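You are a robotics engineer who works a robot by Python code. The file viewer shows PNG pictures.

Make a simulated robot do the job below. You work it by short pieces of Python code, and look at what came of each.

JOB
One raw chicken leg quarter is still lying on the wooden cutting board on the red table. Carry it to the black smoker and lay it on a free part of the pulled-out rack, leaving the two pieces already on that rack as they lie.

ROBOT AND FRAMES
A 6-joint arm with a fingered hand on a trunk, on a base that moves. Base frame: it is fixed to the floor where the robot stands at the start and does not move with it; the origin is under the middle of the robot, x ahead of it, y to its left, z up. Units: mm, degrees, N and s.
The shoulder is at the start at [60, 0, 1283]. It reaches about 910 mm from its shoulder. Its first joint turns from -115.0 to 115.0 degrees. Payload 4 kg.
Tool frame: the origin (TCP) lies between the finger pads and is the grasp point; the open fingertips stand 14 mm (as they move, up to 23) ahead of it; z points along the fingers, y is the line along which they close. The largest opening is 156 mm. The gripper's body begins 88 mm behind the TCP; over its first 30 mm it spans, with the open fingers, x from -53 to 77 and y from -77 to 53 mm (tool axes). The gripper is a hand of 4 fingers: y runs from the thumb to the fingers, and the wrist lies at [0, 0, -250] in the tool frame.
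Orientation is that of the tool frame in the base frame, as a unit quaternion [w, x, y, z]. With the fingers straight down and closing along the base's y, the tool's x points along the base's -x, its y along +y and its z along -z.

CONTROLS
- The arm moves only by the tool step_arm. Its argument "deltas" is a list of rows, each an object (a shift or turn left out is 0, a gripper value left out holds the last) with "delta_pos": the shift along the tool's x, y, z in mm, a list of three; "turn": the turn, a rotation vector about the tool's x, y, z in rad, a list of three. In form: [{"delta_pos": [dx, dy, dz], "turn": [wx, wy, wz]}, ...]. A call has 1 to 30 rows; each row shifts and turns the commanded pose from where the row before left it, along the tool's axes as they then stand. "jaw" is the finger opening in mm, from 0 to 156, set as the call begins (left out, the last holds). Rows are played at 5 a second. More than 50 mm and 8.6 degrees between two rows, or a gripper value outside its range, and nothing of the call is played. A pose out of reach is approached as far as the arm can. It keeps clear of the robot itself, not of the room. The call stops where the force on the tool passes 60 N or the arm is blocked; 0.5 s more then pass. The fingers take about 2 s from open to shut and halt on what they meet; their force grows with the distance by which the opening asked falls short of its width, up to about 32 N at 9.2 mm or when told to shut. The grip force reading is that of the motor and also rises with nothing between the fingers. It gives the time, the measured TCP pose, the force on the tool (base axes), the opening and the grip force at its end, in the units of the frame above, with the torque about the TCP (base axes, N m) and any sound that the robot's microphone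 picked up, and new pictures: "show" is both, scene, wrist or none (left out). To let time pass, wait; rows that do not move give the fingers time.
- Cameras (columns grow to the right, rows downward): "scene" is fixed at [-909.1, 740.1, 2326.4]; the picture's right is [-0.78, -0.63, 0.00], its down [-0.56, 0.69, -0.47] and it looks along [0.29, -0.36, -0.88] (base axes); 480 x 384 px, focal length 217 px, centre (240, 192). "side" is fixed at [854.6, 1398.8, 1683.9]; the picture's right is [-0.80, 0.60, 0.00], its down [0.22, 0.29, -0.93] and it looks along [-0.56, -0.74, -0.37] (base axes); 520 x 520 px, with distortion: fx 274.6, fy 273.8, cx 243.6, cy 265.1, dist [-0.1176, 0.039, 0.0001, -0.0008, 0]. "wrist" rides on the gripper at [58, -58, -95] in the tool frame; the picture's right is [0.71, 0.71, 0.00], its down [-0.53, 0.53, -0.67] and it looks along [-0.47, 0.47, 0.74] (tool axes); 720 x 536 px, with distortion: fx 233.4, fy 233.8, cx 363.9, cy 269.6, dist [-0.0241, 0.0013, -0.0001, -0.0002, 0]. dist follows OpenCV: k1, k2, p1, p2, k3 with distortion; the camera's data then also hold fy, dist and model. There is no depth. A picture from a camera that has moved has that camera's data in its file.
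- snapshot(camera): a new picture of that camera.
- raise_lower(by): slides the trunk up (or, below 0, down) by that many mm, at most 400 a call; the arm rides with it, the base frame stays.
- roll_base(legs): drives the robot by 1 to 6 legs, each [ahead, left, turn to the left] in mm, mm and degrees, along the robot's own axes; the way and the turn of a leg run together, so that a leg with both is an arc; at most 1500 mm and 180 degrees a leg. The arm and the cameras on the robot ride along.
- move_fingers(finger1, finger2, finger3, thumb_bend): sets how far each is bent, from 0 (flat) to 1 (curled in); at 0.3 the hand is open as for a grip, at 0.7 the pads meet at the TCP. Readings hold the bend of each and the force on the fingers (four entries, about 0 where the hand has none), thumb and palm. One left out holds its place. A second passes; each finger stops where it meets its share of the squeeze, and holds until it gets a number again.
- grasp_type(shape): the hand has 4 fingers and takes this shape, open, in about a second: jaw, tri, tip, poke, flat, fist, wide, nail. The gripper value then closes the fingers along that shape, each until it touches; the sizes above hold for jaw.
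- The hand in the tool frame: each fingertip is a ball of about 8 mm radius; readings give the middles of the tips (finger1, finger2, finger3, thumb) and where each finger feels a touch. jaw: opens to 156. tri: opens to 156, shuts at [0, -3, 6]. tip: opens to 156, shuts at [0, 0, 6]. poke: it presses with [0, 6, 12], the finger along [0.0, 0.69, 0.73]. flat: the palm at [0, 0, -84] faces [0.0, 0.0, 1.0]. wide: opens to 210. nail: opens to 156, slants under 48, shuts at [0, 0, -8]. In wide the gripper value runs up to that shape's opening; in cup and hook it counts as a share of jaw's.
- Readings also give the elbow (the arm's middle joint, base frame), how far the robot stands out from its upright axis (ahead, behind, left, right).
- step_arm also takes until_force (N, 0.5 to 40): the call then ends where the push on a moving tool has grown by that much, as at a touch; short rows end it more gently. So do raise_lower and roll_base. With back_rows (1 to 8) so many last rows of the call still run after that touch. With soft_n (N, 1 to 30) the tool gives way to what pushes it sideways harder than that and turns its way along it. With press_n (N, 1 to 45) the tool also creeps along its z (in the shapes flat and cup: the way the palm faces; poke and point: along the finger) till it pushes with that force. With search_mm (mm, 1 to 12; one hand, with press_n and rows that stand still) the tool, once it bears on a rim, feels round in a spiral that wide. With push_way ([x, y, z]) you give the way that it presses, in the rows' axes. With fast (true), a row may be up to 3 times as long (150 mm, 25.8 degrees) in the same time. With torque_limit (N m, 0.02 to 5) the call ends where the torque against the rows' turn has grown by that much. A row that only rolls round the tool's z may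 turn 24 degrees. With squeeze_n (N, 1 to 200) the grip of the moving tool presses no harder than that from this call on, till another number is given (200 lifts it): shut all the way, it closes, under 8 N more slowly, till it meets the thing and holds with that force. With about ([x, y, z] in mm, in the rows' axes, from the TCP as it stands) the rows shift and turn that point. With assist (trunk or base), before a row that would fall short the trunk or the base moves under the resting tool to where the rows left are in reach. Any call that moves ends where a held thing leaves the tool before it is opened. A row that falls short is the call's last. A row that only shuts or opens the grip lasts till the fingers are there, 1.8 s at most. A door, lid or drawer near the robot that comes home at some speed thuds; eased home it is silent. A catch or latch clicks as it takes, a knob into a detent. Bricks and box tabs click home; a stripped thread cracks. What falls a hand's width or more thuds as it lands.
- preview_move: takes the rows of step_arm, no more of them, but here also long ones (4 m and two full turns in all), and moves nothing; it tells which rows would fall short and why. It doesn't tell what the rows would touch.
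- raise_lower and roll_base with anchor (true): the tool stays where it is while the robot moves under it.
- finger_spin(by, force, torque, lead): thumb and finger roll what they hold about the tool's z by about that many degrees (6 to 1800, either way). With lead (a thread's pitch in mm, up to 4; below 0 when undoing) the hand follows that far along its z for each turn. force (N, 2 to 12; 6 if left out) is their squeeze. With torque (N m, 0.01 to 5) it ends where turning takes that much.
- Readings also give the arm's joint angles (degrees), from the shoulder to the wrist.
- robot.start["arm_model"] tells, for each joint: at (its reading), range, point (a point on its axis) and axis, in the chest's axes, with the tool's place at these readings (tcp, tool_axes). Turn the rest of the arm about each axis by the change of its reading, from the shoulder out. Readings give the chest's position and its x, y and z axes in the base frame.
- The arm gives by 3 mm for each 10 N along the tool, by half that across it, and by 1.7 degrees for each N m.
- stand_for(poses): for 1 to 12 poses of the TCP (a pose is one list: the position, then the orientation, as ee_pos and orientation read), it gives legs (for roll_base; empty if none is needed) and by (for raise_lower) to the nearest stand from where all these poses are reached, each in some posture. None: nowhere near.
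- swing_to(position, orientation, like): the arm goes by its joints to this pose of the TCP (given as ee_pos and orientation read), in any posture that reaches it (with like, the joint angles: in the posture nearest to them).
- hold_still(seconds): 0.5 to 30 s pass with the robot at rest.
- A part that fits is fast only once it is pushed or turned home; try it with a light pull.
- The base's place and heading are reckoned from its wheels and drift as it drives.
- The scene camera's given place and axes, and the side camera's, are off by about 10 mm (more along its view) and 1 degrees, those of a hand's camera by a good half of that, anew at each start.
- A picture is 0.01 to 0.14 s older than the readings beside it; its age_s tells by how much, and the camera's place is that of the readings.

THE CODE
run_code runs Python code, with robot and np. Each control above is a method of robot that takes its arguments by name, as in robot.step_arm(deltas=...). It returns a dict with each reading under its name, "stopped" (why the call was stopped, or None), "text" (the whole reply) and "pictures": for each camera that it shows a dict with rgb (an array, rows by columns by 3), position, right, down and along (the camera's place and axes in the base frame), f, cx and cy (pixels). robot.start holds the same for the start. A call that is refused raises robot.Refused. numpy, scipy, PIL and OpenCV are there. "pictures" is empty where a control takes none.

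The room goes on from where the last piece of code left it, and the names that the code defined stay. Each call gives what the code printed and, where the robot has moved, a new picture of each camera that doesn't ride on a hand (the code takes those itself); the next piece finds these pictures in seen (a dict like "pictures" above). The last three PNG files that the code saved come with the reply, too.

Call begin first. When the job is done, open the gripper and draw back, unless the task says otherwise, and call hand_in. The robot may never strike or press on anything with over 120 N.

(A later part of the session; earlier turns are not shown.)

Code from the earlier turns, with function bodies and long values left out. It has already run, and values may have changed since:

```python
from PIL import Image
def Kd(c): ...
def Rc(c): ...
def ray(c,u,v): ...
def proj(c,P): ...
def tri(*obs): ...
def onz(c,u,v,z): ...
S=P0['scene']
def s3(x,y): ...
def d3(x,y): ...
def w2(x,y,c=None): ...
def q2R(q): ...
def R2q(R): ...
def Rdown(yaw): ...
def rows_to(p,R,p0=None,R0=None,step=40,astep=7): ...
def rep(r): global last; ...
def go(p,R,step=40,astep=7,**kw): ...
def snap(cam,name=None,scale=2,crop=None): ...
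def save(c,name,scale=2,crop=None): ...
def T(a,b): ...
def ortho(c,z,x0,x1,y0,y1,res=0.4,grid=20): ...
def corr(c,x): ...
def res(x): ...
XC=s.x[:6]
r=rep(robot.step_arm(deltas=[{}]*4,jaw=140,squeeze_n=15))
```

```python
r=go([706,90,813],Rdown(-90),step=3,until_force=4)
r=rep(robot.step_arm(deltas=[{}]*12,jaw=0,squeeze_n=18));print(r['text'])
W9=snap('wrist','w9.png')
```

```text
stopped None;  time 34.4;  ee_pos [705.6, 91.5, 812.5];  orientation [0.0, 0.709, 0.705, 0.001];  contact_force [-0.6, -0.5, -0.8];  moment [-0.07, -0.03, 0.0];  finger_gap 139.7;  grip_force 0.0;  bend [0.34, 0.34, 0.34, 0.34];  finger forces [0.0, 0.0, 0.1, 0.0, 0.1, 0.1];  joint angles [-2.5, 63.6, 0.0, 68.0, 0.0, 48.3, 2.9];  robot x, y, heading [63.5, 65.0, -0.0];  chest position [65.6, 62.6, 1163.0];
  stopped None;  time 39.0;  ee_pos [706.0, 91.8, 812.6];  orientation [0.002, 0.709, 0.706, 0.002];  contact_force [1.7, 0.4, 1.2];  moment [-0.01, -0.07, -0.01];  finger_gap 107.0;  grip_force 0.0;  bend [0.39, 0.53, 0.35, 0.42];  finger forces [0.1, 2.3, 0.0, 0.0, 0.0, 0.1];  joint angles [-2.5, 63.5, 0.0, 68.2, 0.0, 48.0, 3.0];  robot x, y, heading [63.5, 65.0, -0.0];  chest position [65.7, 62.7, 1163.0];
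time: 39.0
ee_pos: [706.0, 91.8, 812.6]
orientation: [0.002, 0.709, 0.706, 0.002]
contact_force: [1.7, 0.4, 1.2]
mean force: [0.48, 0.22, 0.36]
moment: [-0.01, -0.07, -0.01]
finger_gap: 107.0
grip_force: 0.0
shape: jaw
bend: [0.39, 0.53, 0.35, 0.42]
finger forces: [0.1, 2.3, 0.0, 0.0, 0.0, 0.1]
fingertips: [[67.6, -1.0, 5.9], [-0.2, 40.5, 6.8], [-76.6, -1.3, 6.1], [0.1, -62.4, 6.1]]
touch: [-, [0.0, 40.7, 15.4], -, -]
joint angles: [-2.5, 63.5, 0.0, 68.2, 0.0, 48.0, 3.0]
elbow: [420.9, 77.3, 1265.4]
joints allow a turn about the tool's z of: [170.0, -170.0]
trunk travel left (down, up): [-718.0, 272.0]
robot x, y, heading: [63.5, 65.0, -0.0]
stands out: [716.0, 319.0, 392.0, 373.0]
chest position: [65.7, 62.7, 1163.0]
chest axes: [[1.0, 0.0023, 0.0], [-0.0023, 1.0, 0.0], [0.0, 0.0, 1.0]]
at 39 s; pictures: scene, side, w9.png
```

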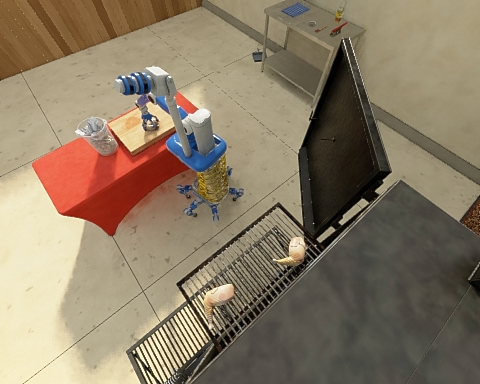

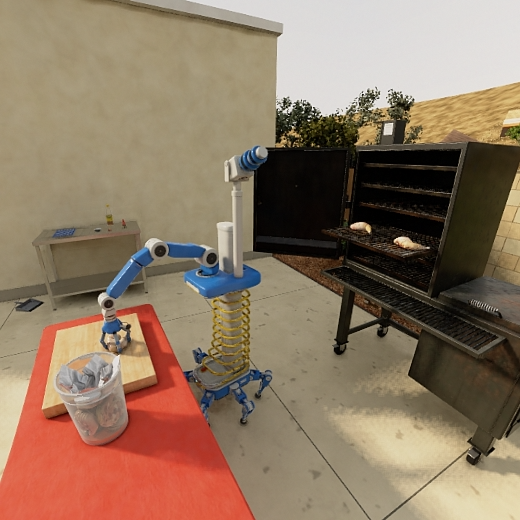

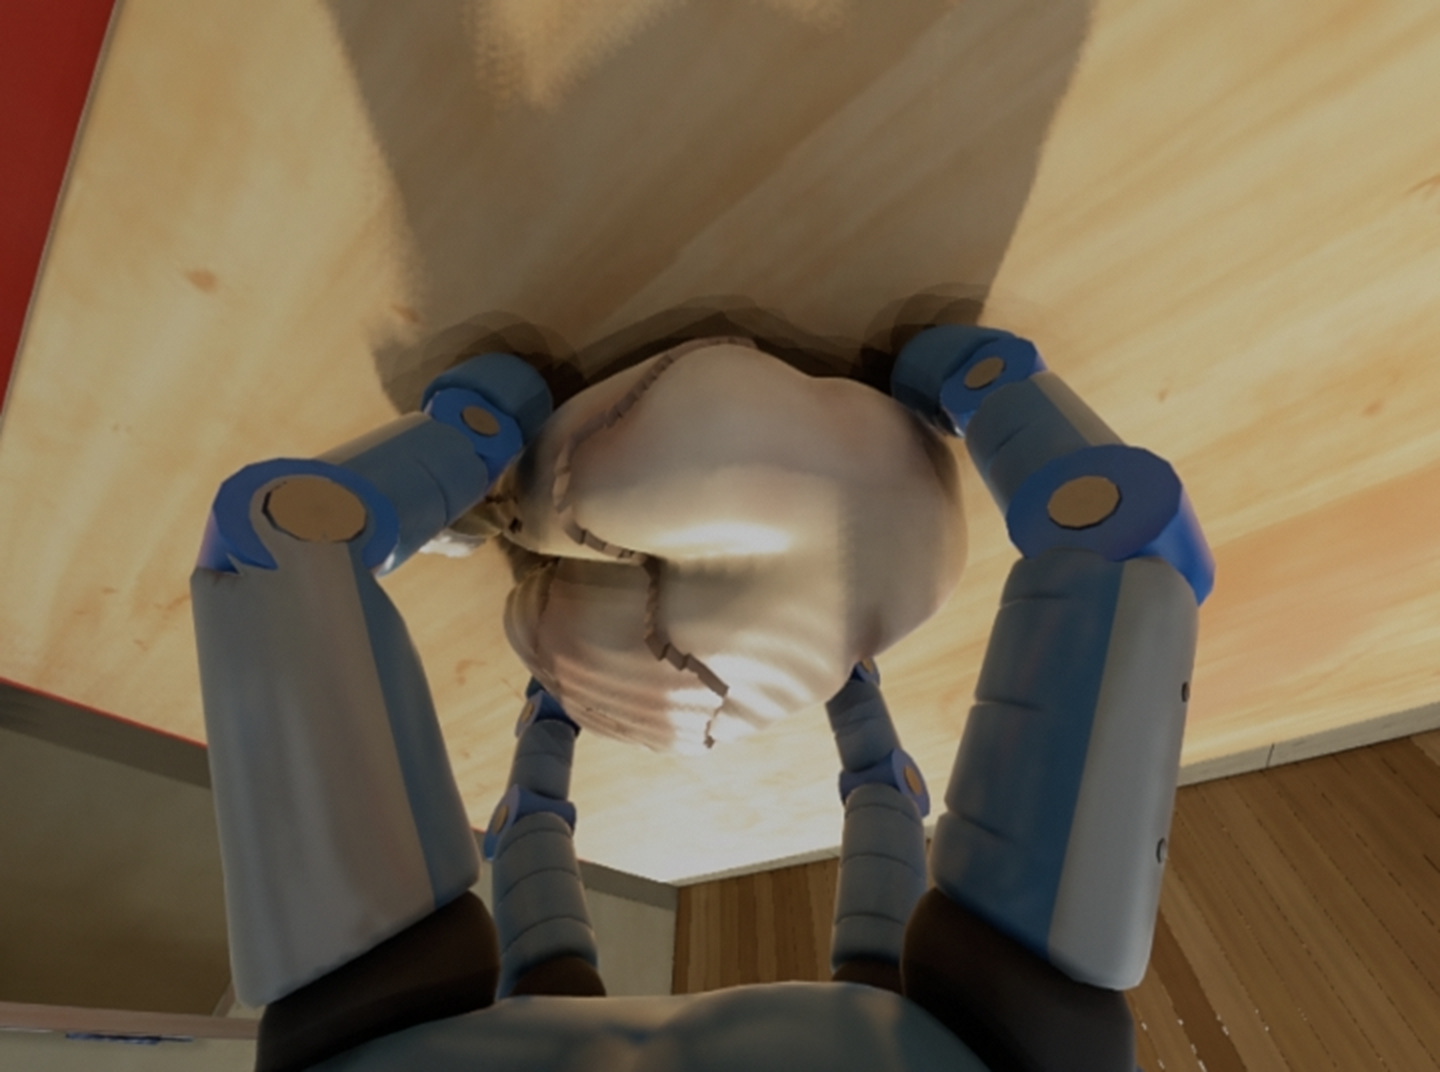

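```python
r=rep(robot.step_arm(deltas=[{'delta_pos':[0,0,-1.5]}]+[{}]*12));print(r['text'])
W9=snap('wrist','w9.png')
```

```text
stopped None;  time 42.1;  ee_pos [706.1, 91.8, 812.2];  orientation [0.001, 0.709, 0.705, 0.002];  contact_force [0.1, 0.4, -5.5];  moment [-0.01, 0.01, -0.02];  finger_gap 48.9;  grip_force 18.4;  bend [0.57, 0.73, 0.54, 0.58];  finger forces [0.0, 0.1, 0.0, 0.1, 0.0, 0.0];  joint angles [-2.5, 63.6, 0.0, 68.0, 0.1, 48.3, 2.9];  robot x, y, heading [63.5, 65.0, -0.0];  chest position [66.0, 62.7, 1162.9];
time: 42.1
ee_pos: [706.1, 91.8, 812.2]
orientation: [0.001, 0.709, 0.705, 0.002]
contact_force: [0.1, 0.4, -5.5]
mean force: [0.03, -0.1, -3.31]
moment: [-0.01, 0.01, -0.02]
finger_gap: 48.9
grip_force: 18.4
shape: jaw
bend: [0.57, 0.73, 0.54, 0.58]
finger forces: [0.0, 0.1, 0.0, 0.1, 0.0, 0.0]
fingertips: [[35.1, -1.1, 4.0], [0.2, 4.0, 1.0], [-41.7, -3.5, 5.1], [0.0, -25.1, 1.9]]
joint angles: [-2.5, 63.6, 0.0, 68.0, 0.1, 48.3, 2.9]
elbow: [418.4, 77.8, 1270.2]
joints allow a turn about the tool's z of: [170.0, -170.0]
trunk travel left (down, up): [-718.0, 272.0]
robot x, y, heading: [63.5, 65.0, -0.0]
stands out: [695.0, 319.0, 392.0, 373.0]
chest position: [66.0, 62.7, 1162.9]
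chest axes: [[1.0, 0.0023, -0.0004], [-0.0023, 1.0, 0.0], [0.0004, 0.0, 1.0]]
at 42 s; pictures: scene, side, w9.png
```

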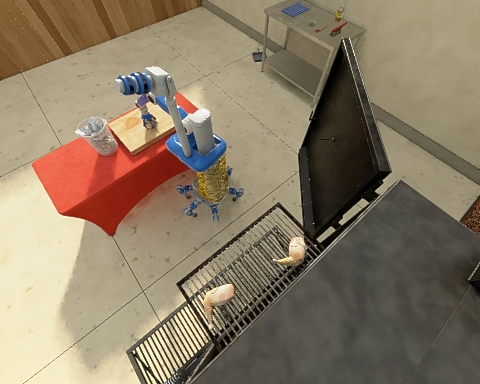

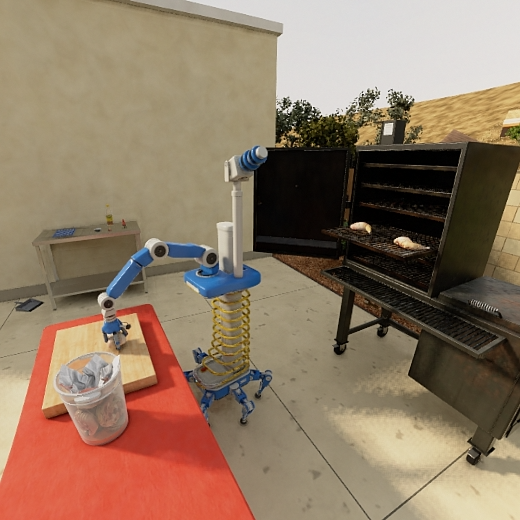

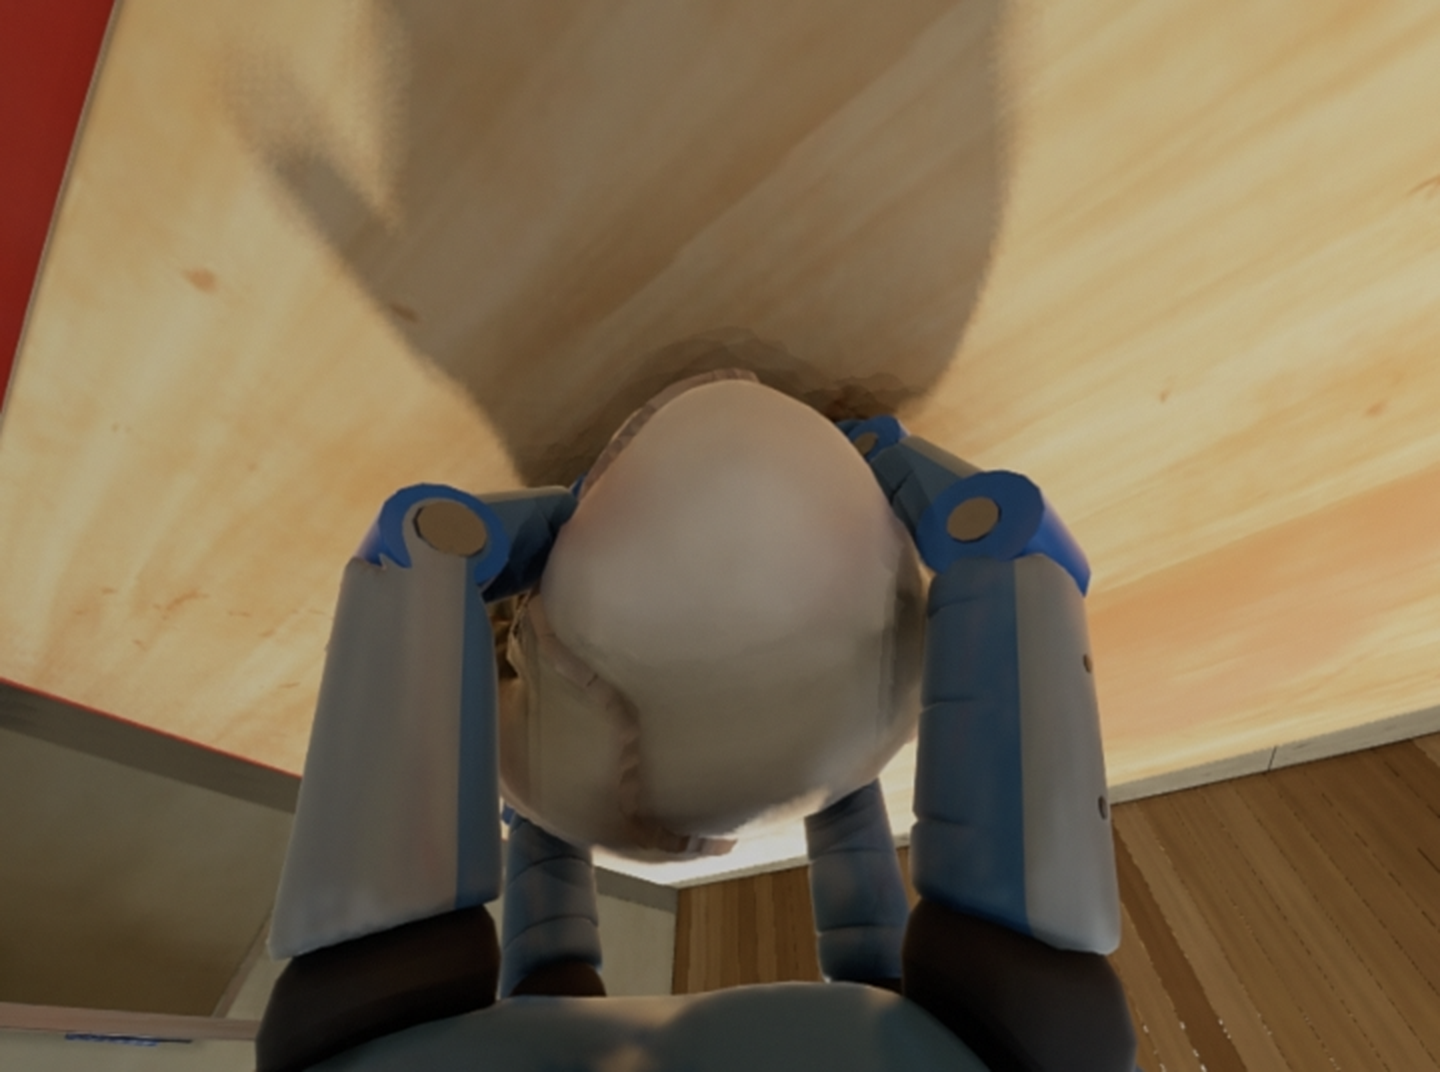

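```python
r=rep(robot.step_arm(deltas=[{'delta_pos':[0,0,-6]}]*10))
r=rep(robot.hold_still(seconds=2));print(r['text'])
W10=snap('wrist','w10.png')
c=snap('side','d.png',8,(70,290,170,380))
```

```text
stopped None;  time 44.6;  ee_pos [705.9, 92.6, 874.7];  orientation [0.001, 0.709, 0.705, 0.002];  contact_force [0.1, -0.1, -4.2];  moment [-0.01, -0.04, 0.0];  finger_gap 37.7;  grip_force 17.5;  bend [0.61, 0.76, 0.58, 0.61];  finger forces [0.0, 0.0, 0.1, 0.1, 0.0, 0.0];  joint angles [-2.5, 56.0, 0.0, 70.9, 0.1, 52.9, 2.9];  robot x, y, heading [63.5, 65.0, -0.0];  chest position [66.1, 62.7, 1162.9];
  stopped None;  time 46.6;  ee_pos [705.9, 92.6, 874.5];  orientation [0.001, 0.709, 0.705, 0.002];  contact_force [-0.6, 0.2, -4.4];  moment [0.04, 0.0, -0.03];  finger_gap 35.8;  grip_force 17.8;  bend [0.62, 0.76, 0.59, 0.61];  finger forces [0.0, 0.0, 0.0, 0.0, 0.0, 0.0];  joint angles [-2.5, 56.1, 0.0, 70.9, 0.1, 52.9, 2.9];  robot x, y, heading [63.5, 65.0, -0.0];  chest position [66.0, 62.7, 1162.9];
time: 46.6
ee_pos: [705.9, 92.6, 874.5]
orientation: [0.001, 0.709, 0.705, 0.002]
contact_force: [-0.6, 0.2, -4.4]
mean force: [0.02, 0.06, -3.89]
moment: [0.04, 0.0, -0.03]
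finger_gap: 35.8
grip_force: 17.8
shape: jaw
bend: [0.62, 0.76, 0.59, 0.61]
finger forces: [0.0, 0.0, 0.0, 0.0, 0.0, 0.0]
fingertips: [[25.3, -0.2, 2.3], [-0.6, -5.6, -1.3], [-32.2, -2.0, 1.8], [-0.1, -18.6, 2.6]]
joint angles: [-2.5, 56.1, 0.0, 70.9, 0.1, 52.9, 2.9]
elbow: [406.7, 76.7, 1303.6]
trunk travel left (down, up): [-718.0, 272.0]
robot x, y, heading: [63.5, 65.0, -0.0]
stands out: [693.0, 319.0, 392.0, 373.0]
chest position: [66.0, 62.7, 1162.9]
chest axes: [[1.0, 0.0023, -0.0003], [-0.0023, 1.0, 0.0], [0.0003, 0.0, 1.0]]
at 47 s; pictures: scene, side, w10.png, d.png
```

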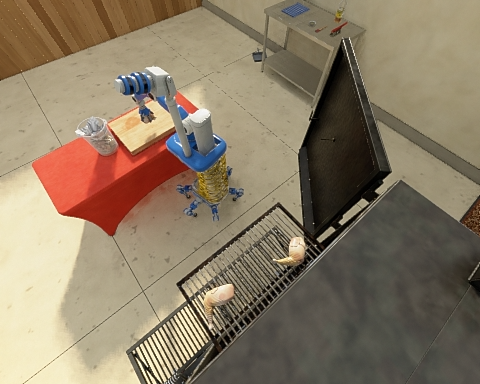

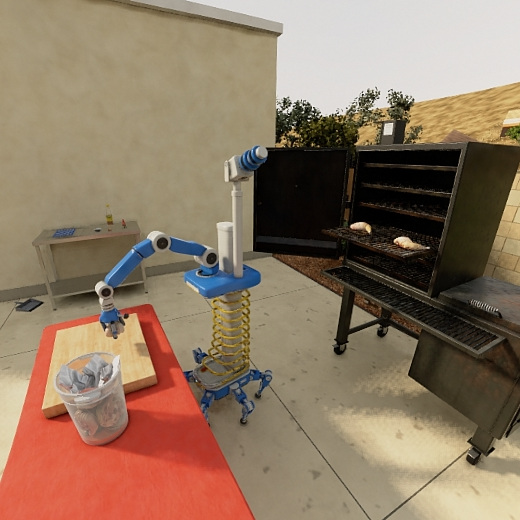

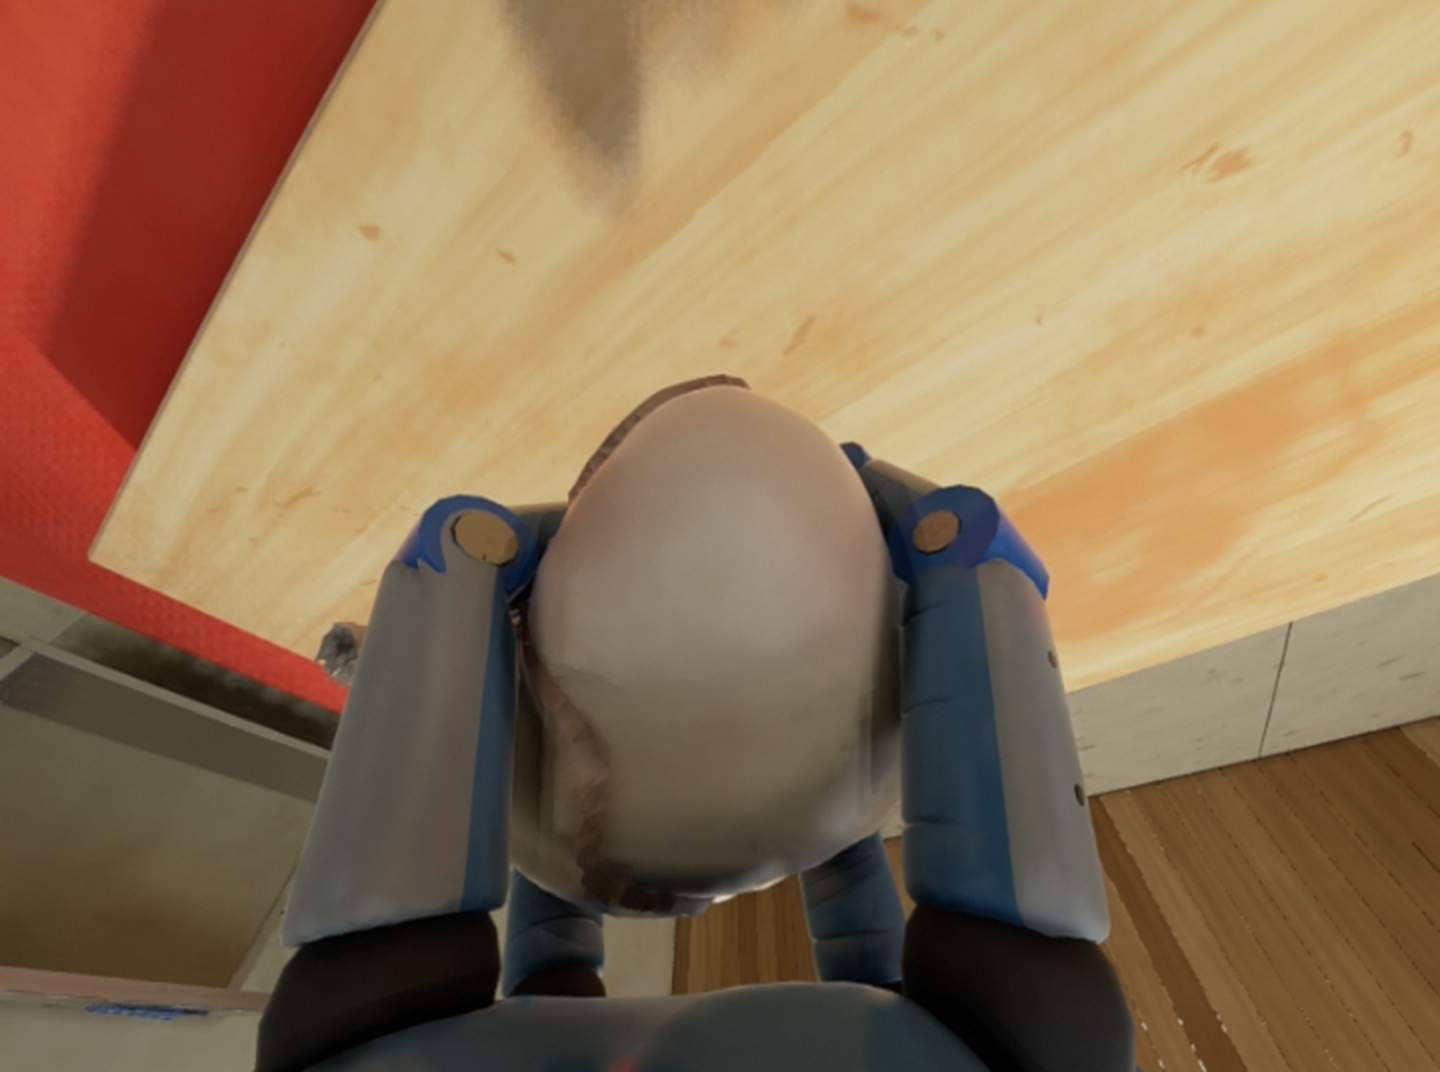

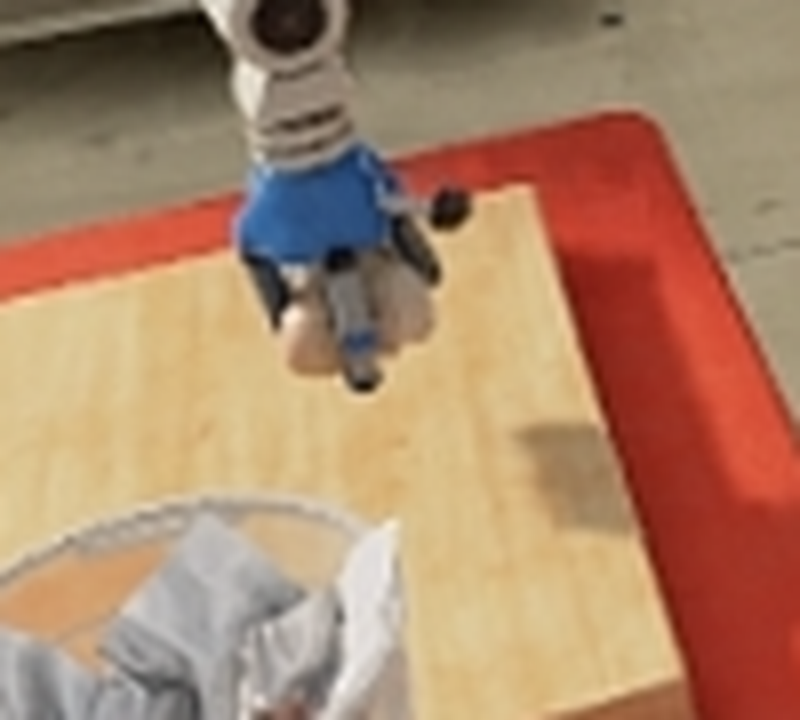

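```python
r=rep(robot.step_arm(deltas=[{}]*5,squeeze_n=12))
for i in range(2):
    r=rep(robot.hold_still(seconds=2));print(r['fingertips'],r.get('mean force'))
W11=snap('wrist','w11.png')
```

```text
stopped None;  time 48.0;  ee_pos [705.9, 92.6, 874.5];  orientation [0.001, 0.709, 0.705, 0.002];  contact_force [-0.6, 0.2, -5.7];  moment [0.01, 0.0, -0.02];  finger_gap 34.7;  grip_force 12.2;  bend [0.6, 0.75, 0.57, 0.61];  finger forces [0.1, 0.0, 0.0, 0.0, 0.1, 0.1];  joint angles [-2.5, 56.1, 0.0, 70.9, 0.1, 52.9, 2.9];  robot x, y, heading [63.5, 65.0, -0.0];  chest position [66.0, 62.7, 1162.9];
  stopped None;  time 50.0;  ee_pos [705.9, 92.6, 874.5];  orientation [0.001, 0.709, 0.705, 0.002];  contact_force [0.6, -0.9, -3.3];  moment [0.03, -0.03, -0.01];  finger_gap 35.0;  grip_force 12.3;  bend [0.6, 0.75, 0.57, 0.61];  finger forces [0.1, 0.0, 0.0, 0.0, 0.1, 0.0];  joint angles [-2.5, 56.1, 0.0, 70.9, 0.1, 52.9, 2.9];  robot x, y, heading [63.5, 65.0, -0.0];  chest position [66.0, 62.7, 1162.9];
[[28.8, -0.5, 5.3], [-1.5, -2.7, 0.7], [-34.8, -2.6, 5.1], [-0.8, -20.9, 2.8]] [-0.1, 0.02, -3.99]
  stopped None;  time 52.0;  ee_pos [705.9, 92.6, 874.5];  orientation [0.001, 0.709, 0.705, 0.002];  contact_force [-0.4, 0.0, -4.6];  moment [-0.05, -0.01, -0.02];  finger_gap 35.0;  grip_force 12.0;  bend [0.6, 0.75, 0.57, 0.61];  finger forces [0.0, 0.0, 0.0, 0.0, 0.0, 0.0];  joint angles [-2.5, 56.1, 0.0, 70.9, 0.1, 52.9, 2.9];  robot x, y, heading [63.5, 65.0, -0.0];  chest position [66.0, 62.7, 1162.9];
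[[28.8, -0.5, 5.3], [-1.5, -2.7, 0.7], [-34.8, -2.6, 5.1], [-0.8, -20.9, 2.8]] [0.09, -0.08, -4.06]
at 52 s; pictures: scene, side, w11.png
```

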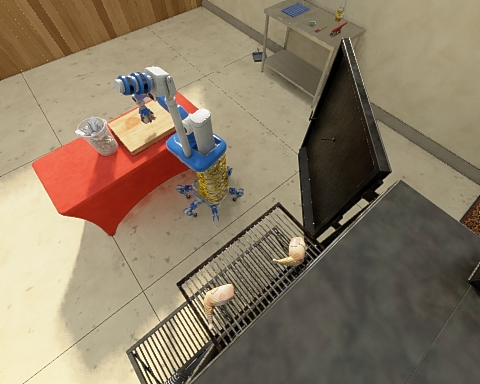

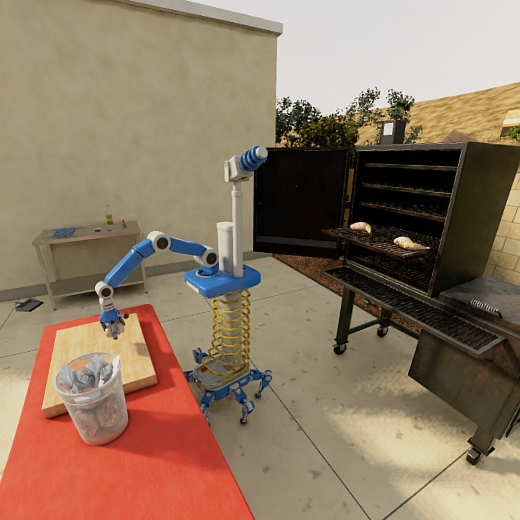

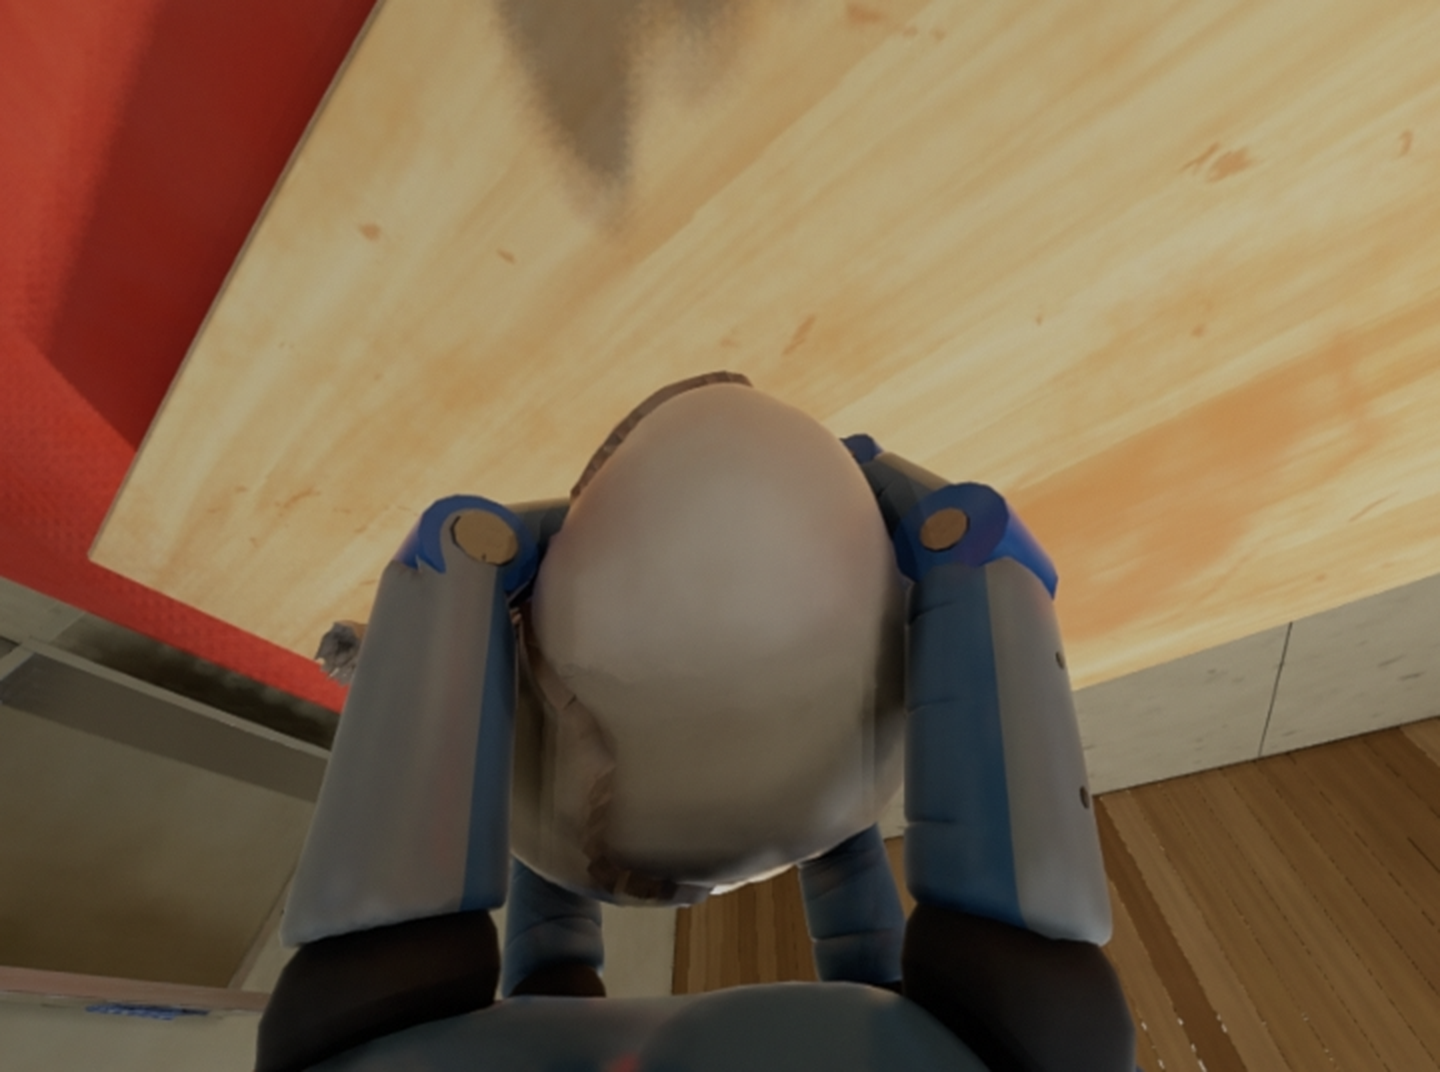

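```python
r=go([660,85,1020],Rdown(-90),step=20)
r=rep(robot.raise_lower(by=220))
r=go([520,70,1370],Rdown(-90),step=20)
print(r['text'])
W12=snap('wrist','w12.png',1)
```

```text
stopped None;  time 54.1;  ee_pos [659.2, 83.5, 1018.9];  orientation [-0.004, 0.706, 0.708, -0.001];  contact_force [0.1, 0.4, -4.5];  moment [0.0, -0.03, 0.03];  finger_gap 35.0;  grip_force 12.2;  bend [0.6, 0.75, 0.57, 0.61];  finger forces [0.0, 0.1, 0.0, 0.0, 0.0, 0.0];  joint angles [-1.8, 35.0, 0.0, 82.0, 0.2, 63.5, 1.7];  robot x, y, heading [63.6, 65.0, -0.0];  chest position [66.5, 64.6, 1162.2];
  stopped None;  time 57.4;  ee_pos [660.6, 84.5, 1240.3];  orientation [-0.004, 0.706, 0.708, -0.001];  contact_force [-0.7, 0.4, -4.2];  moment [0.02, -0.04, 0.0];  finger_gap 35.0;  grip_force 12.0;  bend [0.6, 0.75, 0.57, 0.61];  finger forces [0.1, 0.0, 0.0, 0.1, 0.1, 0.1];  joint angles [-1.9, 34.9, 0.0, 81.9, 0.2, 63.6, 1.7];  robot x, y, heading [63.5, 65.0, -0.0];  chest position [65.2, 63.4, 1381.0];
  stopped None;  time 60.7;  ee_pos [517.3, 68.3, 1369.4];  orientation [0.003, 0.706, 0.708, 0.0];  contact_force [-0.1, 0.0, -3.6];  moment [-0.02, -0.03, 0.02];  finger_gap 35.0;  grip_force 11.7;  bend [0.6, 0.74, 0.57, 0.61];  finger forces [0.0, 0.0, 0.0, 0.0, 0.1, 0.1];  joint angles [-0.6, 1.7, 0.0, 105.9, -0.2, 72.2, 0.6];  robot x, y, heading [63.5, 65.0, -0.0];  chest position [65.0, 63.2, 1381.1];
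time: 60.7
ee_pos: [517.3, 68.3, 1369.4]
orientation: [0.003, 0.706, 0.708, 0.0]
contact_force: [-0.1, 0.0, -3.6]
moment: [-0.02, -0.03, 0.02]
finger_gap: 35.0
grip_force: 11.7
shape: jaw
bend: [0.6, 0.74, 0.57, 0.61]
finger forces: [0.0, 0.0, 0.0, 0.0, 0.1, 0.1]
fingertips: [[28.8, -0.5, 5.3], [-0.9, -1.6, 1.3], [-34.8, -2.6, 5.1], [-0.8, -20.9, 2.8]]
joint angles: [-0.6, 1.7, 0.0, 105.9, -0.2, 72.2, 0.6]
elbow: [171.0, 67.2, 1689.1]
joints allow a turn about the tool's z of: [170.0, -170.0]
trunk travel left (down, up): [-938.0, 52.0]
robot x, y, heading: [63.5, 65.0, -0.0]
stands out: [504.0, 319.0, 392.0, 373.0]
chest position: [65.0, 63.2, 1381.1]
chest axes: [[1.0, 0.0023, -0.0001], [-0.0023, 1.0, 0.0], [0.0001, 0.0, 1.0]]
at 61 s; pictures: scene, side, w12.png
```

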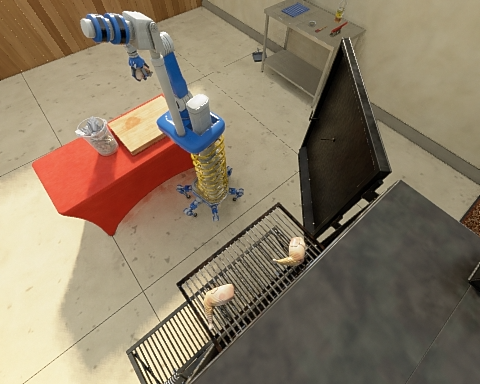

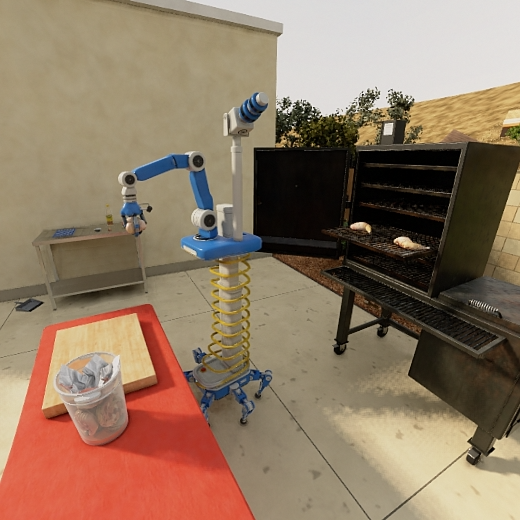

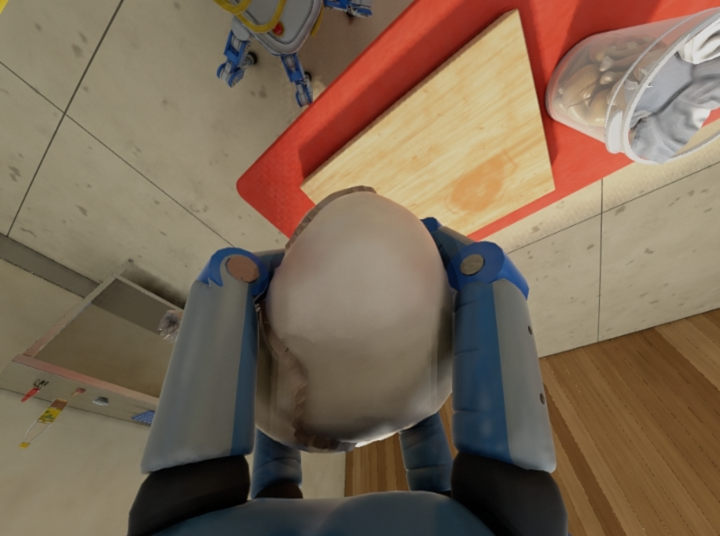

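```python
r=rep(robot.roll_base(legs=[[-160,310,0]]))
if not r['stopped']:
    r=rep(robot.roll_base(legs=[[0,0,84]]))
W13=snap('wrist','w13.png',1)
```

```text
stopped None;  time 66.0;  ee_pos [354.9, 375.8, 1369.7];  orientation [0.003, 0.704, 0.711, 0.0];  contact_force [0.1, 0.3, -4.8];  moment [0.02, 0.01, -0.01];  finger_gap 35.0;  grip_force 12.3;  bend [0.6, 0.74, 0.57, 0.61];  finger forces [0.2, 0.1, 0.0, 0.0, 0.0, 0.0];  joint angles [-0.7, 1.7, 0.0, 105.9, -0.2, 72.1, 0.7];  robot x, y, heading [-97.1, 367.5, 0.2];  chest position [-96.5, 367.8, 1381.4];
  stopped None;  time 76.2;  ee_pos [-74.6, 818.8, 1370.4];  orientation [0.002, 0.03, 1.0, 0.003];  contact_force [-0.6, -0.1, -4.3];  moment [0.05, -0.02, -0.01];  finger_gap 35.0;  grip_force 11.9;  bend [0.6, 0.74, 0.57, 0.61];  finger forces [0.0, 0.1, 0.0, 0.0, 0.1, 0.0];  joint angles [-0.8, 1.7, 0.0, 105.9, -0.2, 72.1, 0.8];  robot x, y, heading [-96.3, 366.4, 86.5];  chest position [-98.2, 367.9, 1380.9];
at 76 s; pictures: scene, side, w13.png
```

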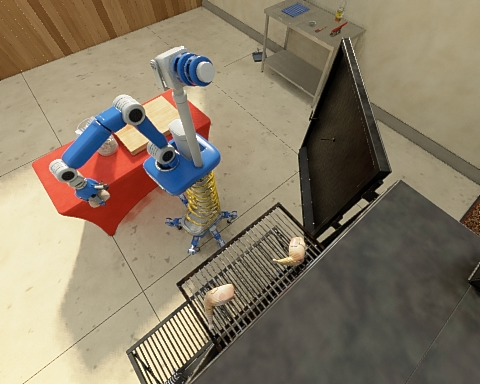

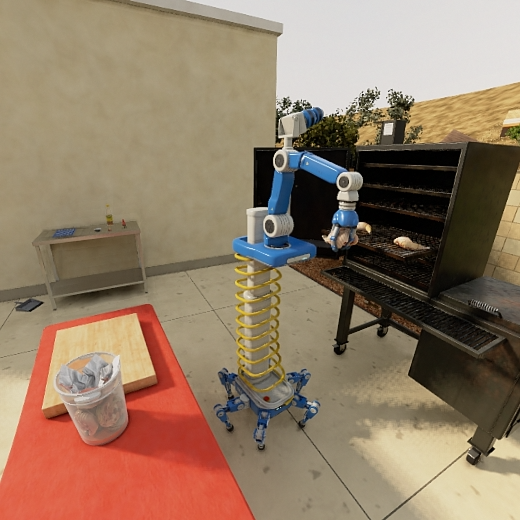

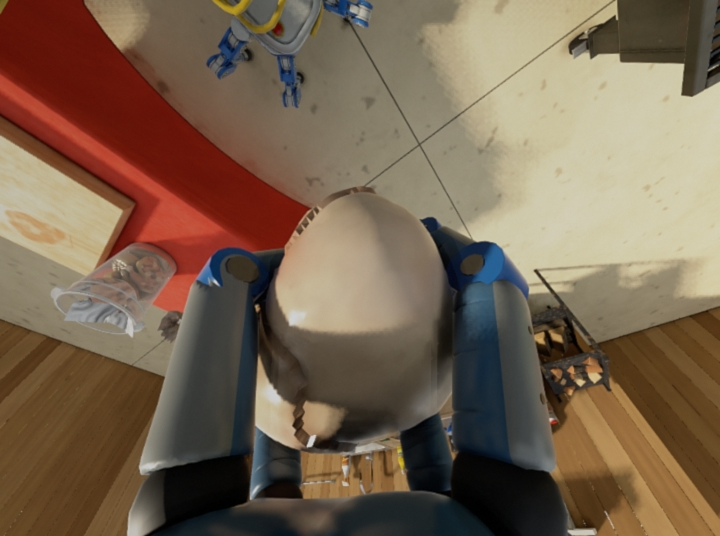

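```python
r=rep(robot.roll_base(legs=[[0,0,80]]))
print(r['text'])
W14=snap('wrist','w14.png',2)
S14=snap('scene','s.png',4,(130,130,370,384))
D14=snap('side','d.png',5,(280,120,500,320))
```

```text
stopped None;  time 85.6;  ee_pos [-537.1, 466.5, 1369.7];  orientation [0.0, -0.622, 0.783, 0.004];  contact_force [0.0, 0.6, -3.5];  moment [-0.02, 0.05, 0.0];  finger_gap 35.0;  grip_force 11.7;  bend [0.6, 0.74, 0.57, 0.61];  finger forces [0.0, 0.0, 0.0, 0.1, 0.0, 0.0];  joint angles [-0.8, 1.7, 0.0, 105.9, -0.2, 72.1, 0.8];  robot x, y, heading [-91.0, 363.5, 166.7];  chest position [-97.4, 368.6, 1381.7];
time: 85.6
ee_pos: [-537.1, 466.5, 1369.7]
orientation: [0.0, -0.622, 0.783, 0.004]
contact_force: [0.0, 0.6, -3.5]
moment: [-0.02, 0.05, 0.0]
finger_gap: 35.0
grip_force: 11.7
shape: jaw
bend: [0.6, 0.74, 0.57, 0.61]
finger forces: [0.0, 0.0, 0.0, 0.1, 0.0, 0.0]
fingertips: [[28.8, -0.5, 5.3], [-0.9, -1.6, 1.3], [-34.8, -2.6, 5.1], [-0.8, -20.9, 2.8]]
joint angles: [-0.8, 1.7, 0.0, 105.9, -0.2, 72.1, 0.8]
elbow: [-199.6, 390.4, 1690.4]
trunk travel left (down, up): [-937.0, 53.0]
robot x, y, heading: [-91.0, 363.5, 166.7]
stands out: [504.0, 340.0, 392.0, 373.0]
chest position: [-97.4, 368.6, 1381.7]
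chest axes: [[-0.9737, 0.2277, -0.0001], [-0.2277, -0.9737, 0.0003], [0.0, 0.0003, 1.0]]
at 86 s; pictures: scene, side, w14.png, s.png, d.png
```

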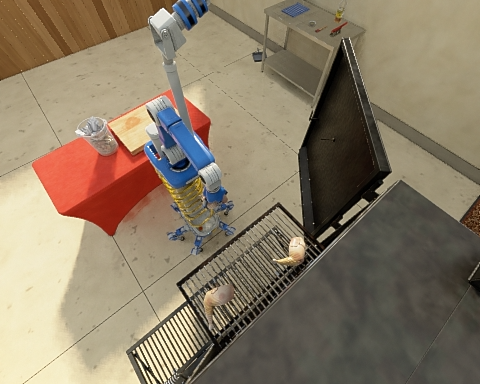

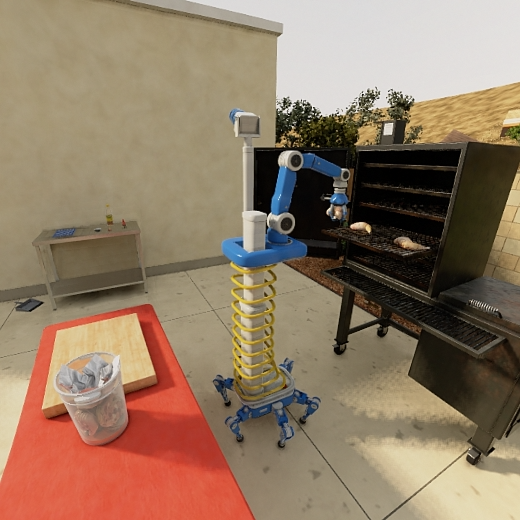

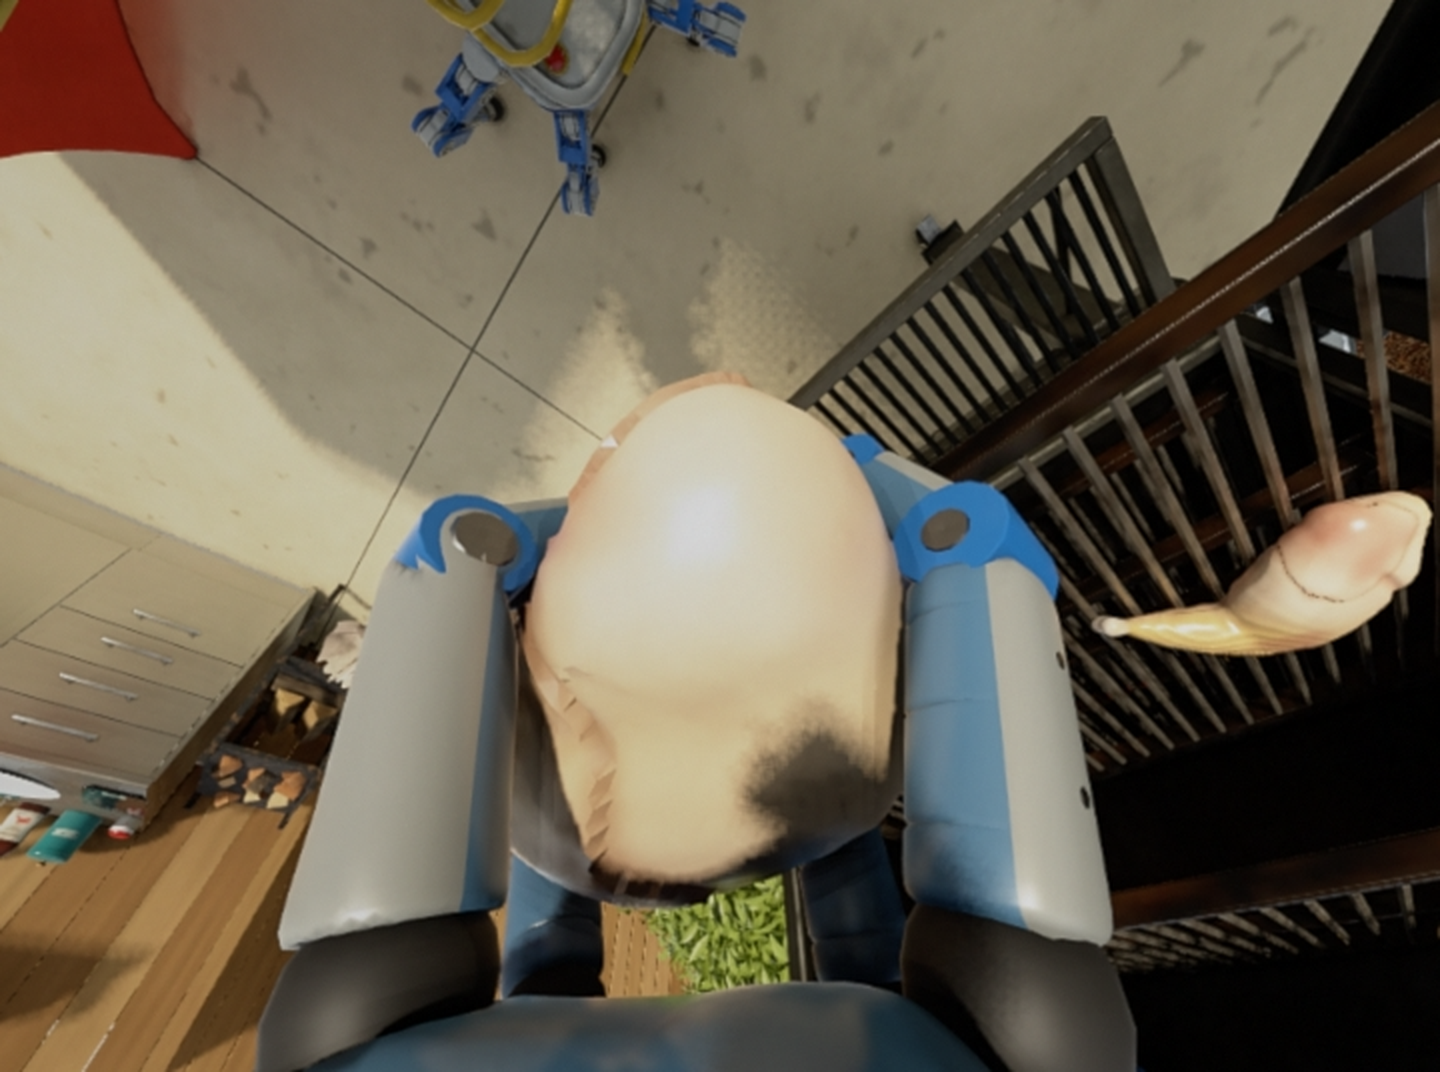

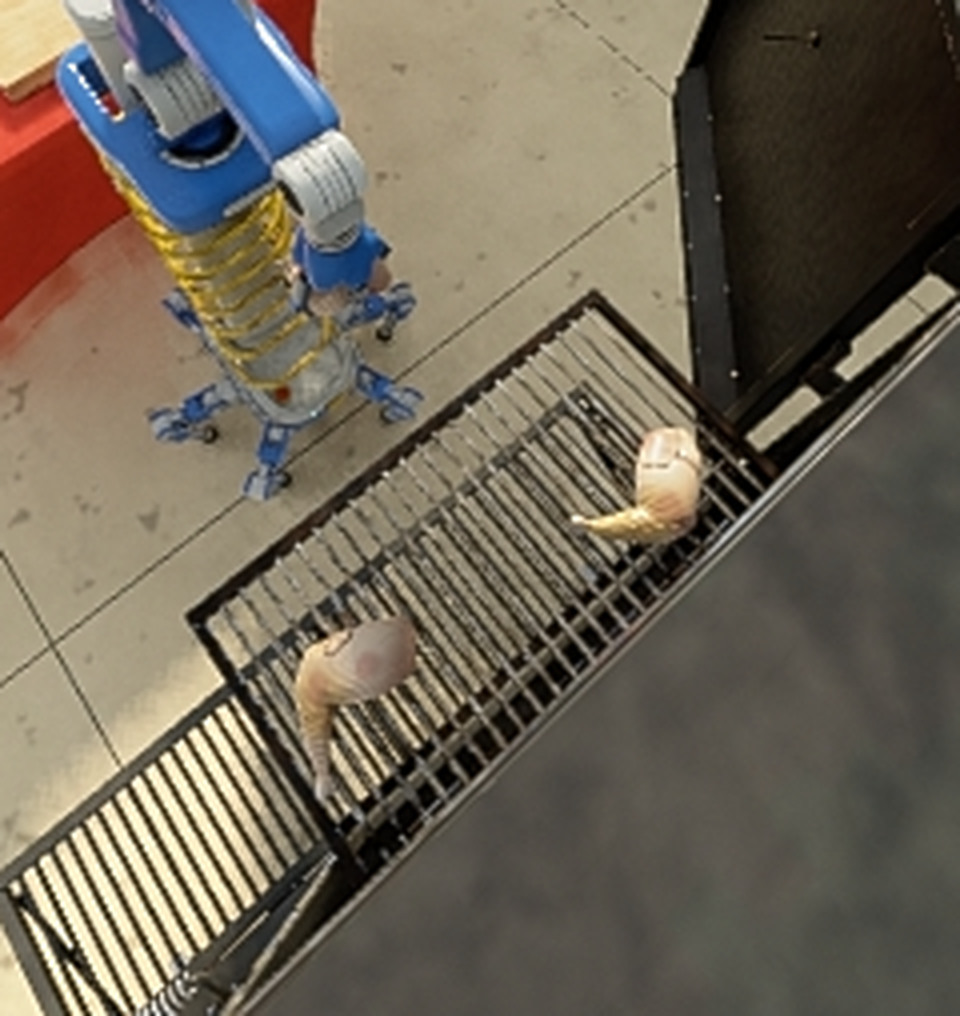

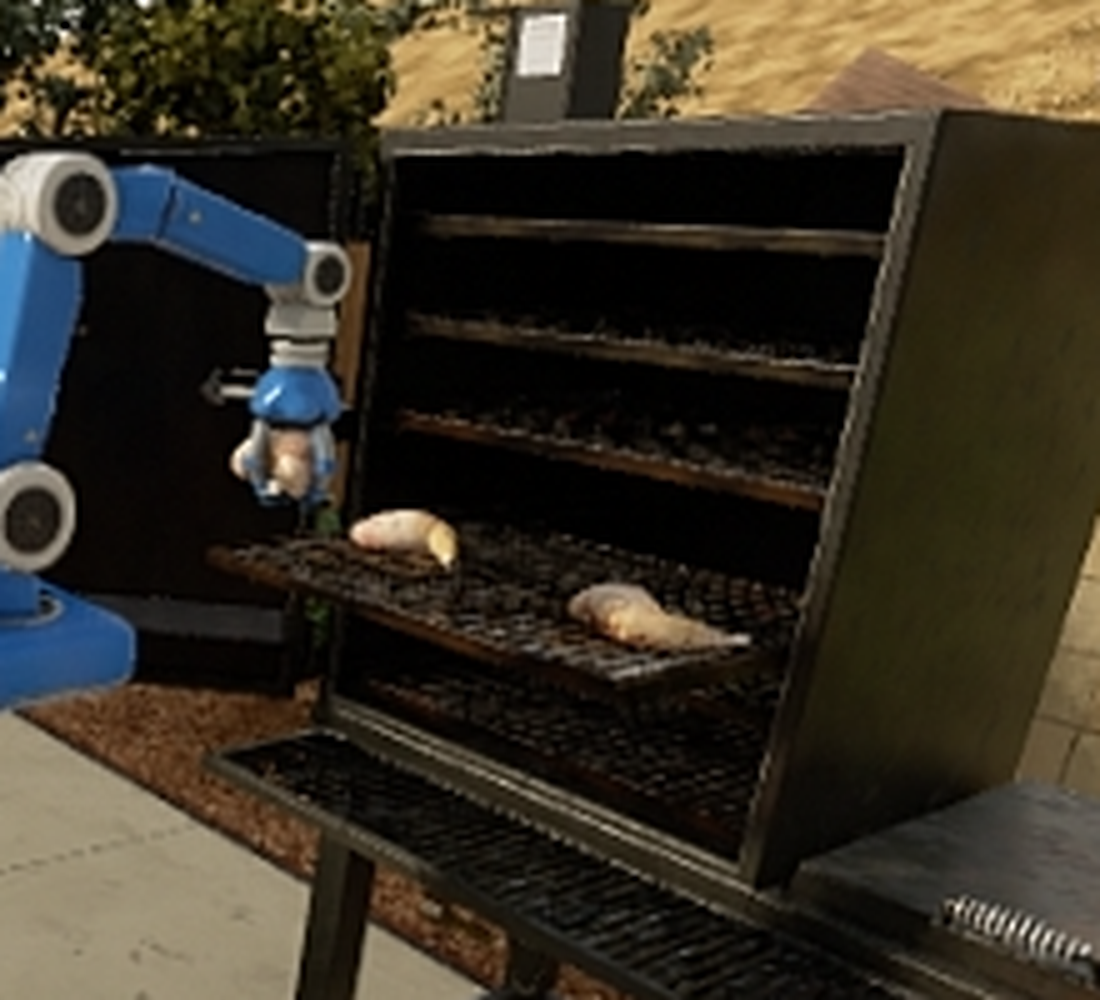

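```python
r=rep(robot.roll_base(legs=[[140,-10,0]]))
W15=snap('wrist','w15.png',2)
S15=snap('scene')
Image.fromarray(np.hstack([ortho(S,1215,-1150,-550,150,950,1.0,50),ortho(corr(W14,XC),1215,-1150,-550,150,950,1.0,50)])).save('o.png')
```

```text
stopped None;  time 88.8;  ee_pos [-676.1, 506.9, 1369.3];  orientation [0.001, -0.624, 0.782, 0.003];  contact_force [0.6, 0.4, -4.7];  moment [-0.04, 0.0, -0.03];  finger_gap 35.0;  grip_force 12.1;  bend [0.6, 0.74, 0.57, 0.61];  finger forces [0.0, 0.0, 0.1, 0.0, 0.0, 0.1];  joint angles [-0.8, 1.7, 0.0, 105.9, -0.2, 72.1, 0.8];  robot x, y, heading [-232.3, 407.3, 167.1];  chest position [-235.5, 411.1, 1381.3];
at 89 s; pictures: scene, side, w15.png, o.png
```

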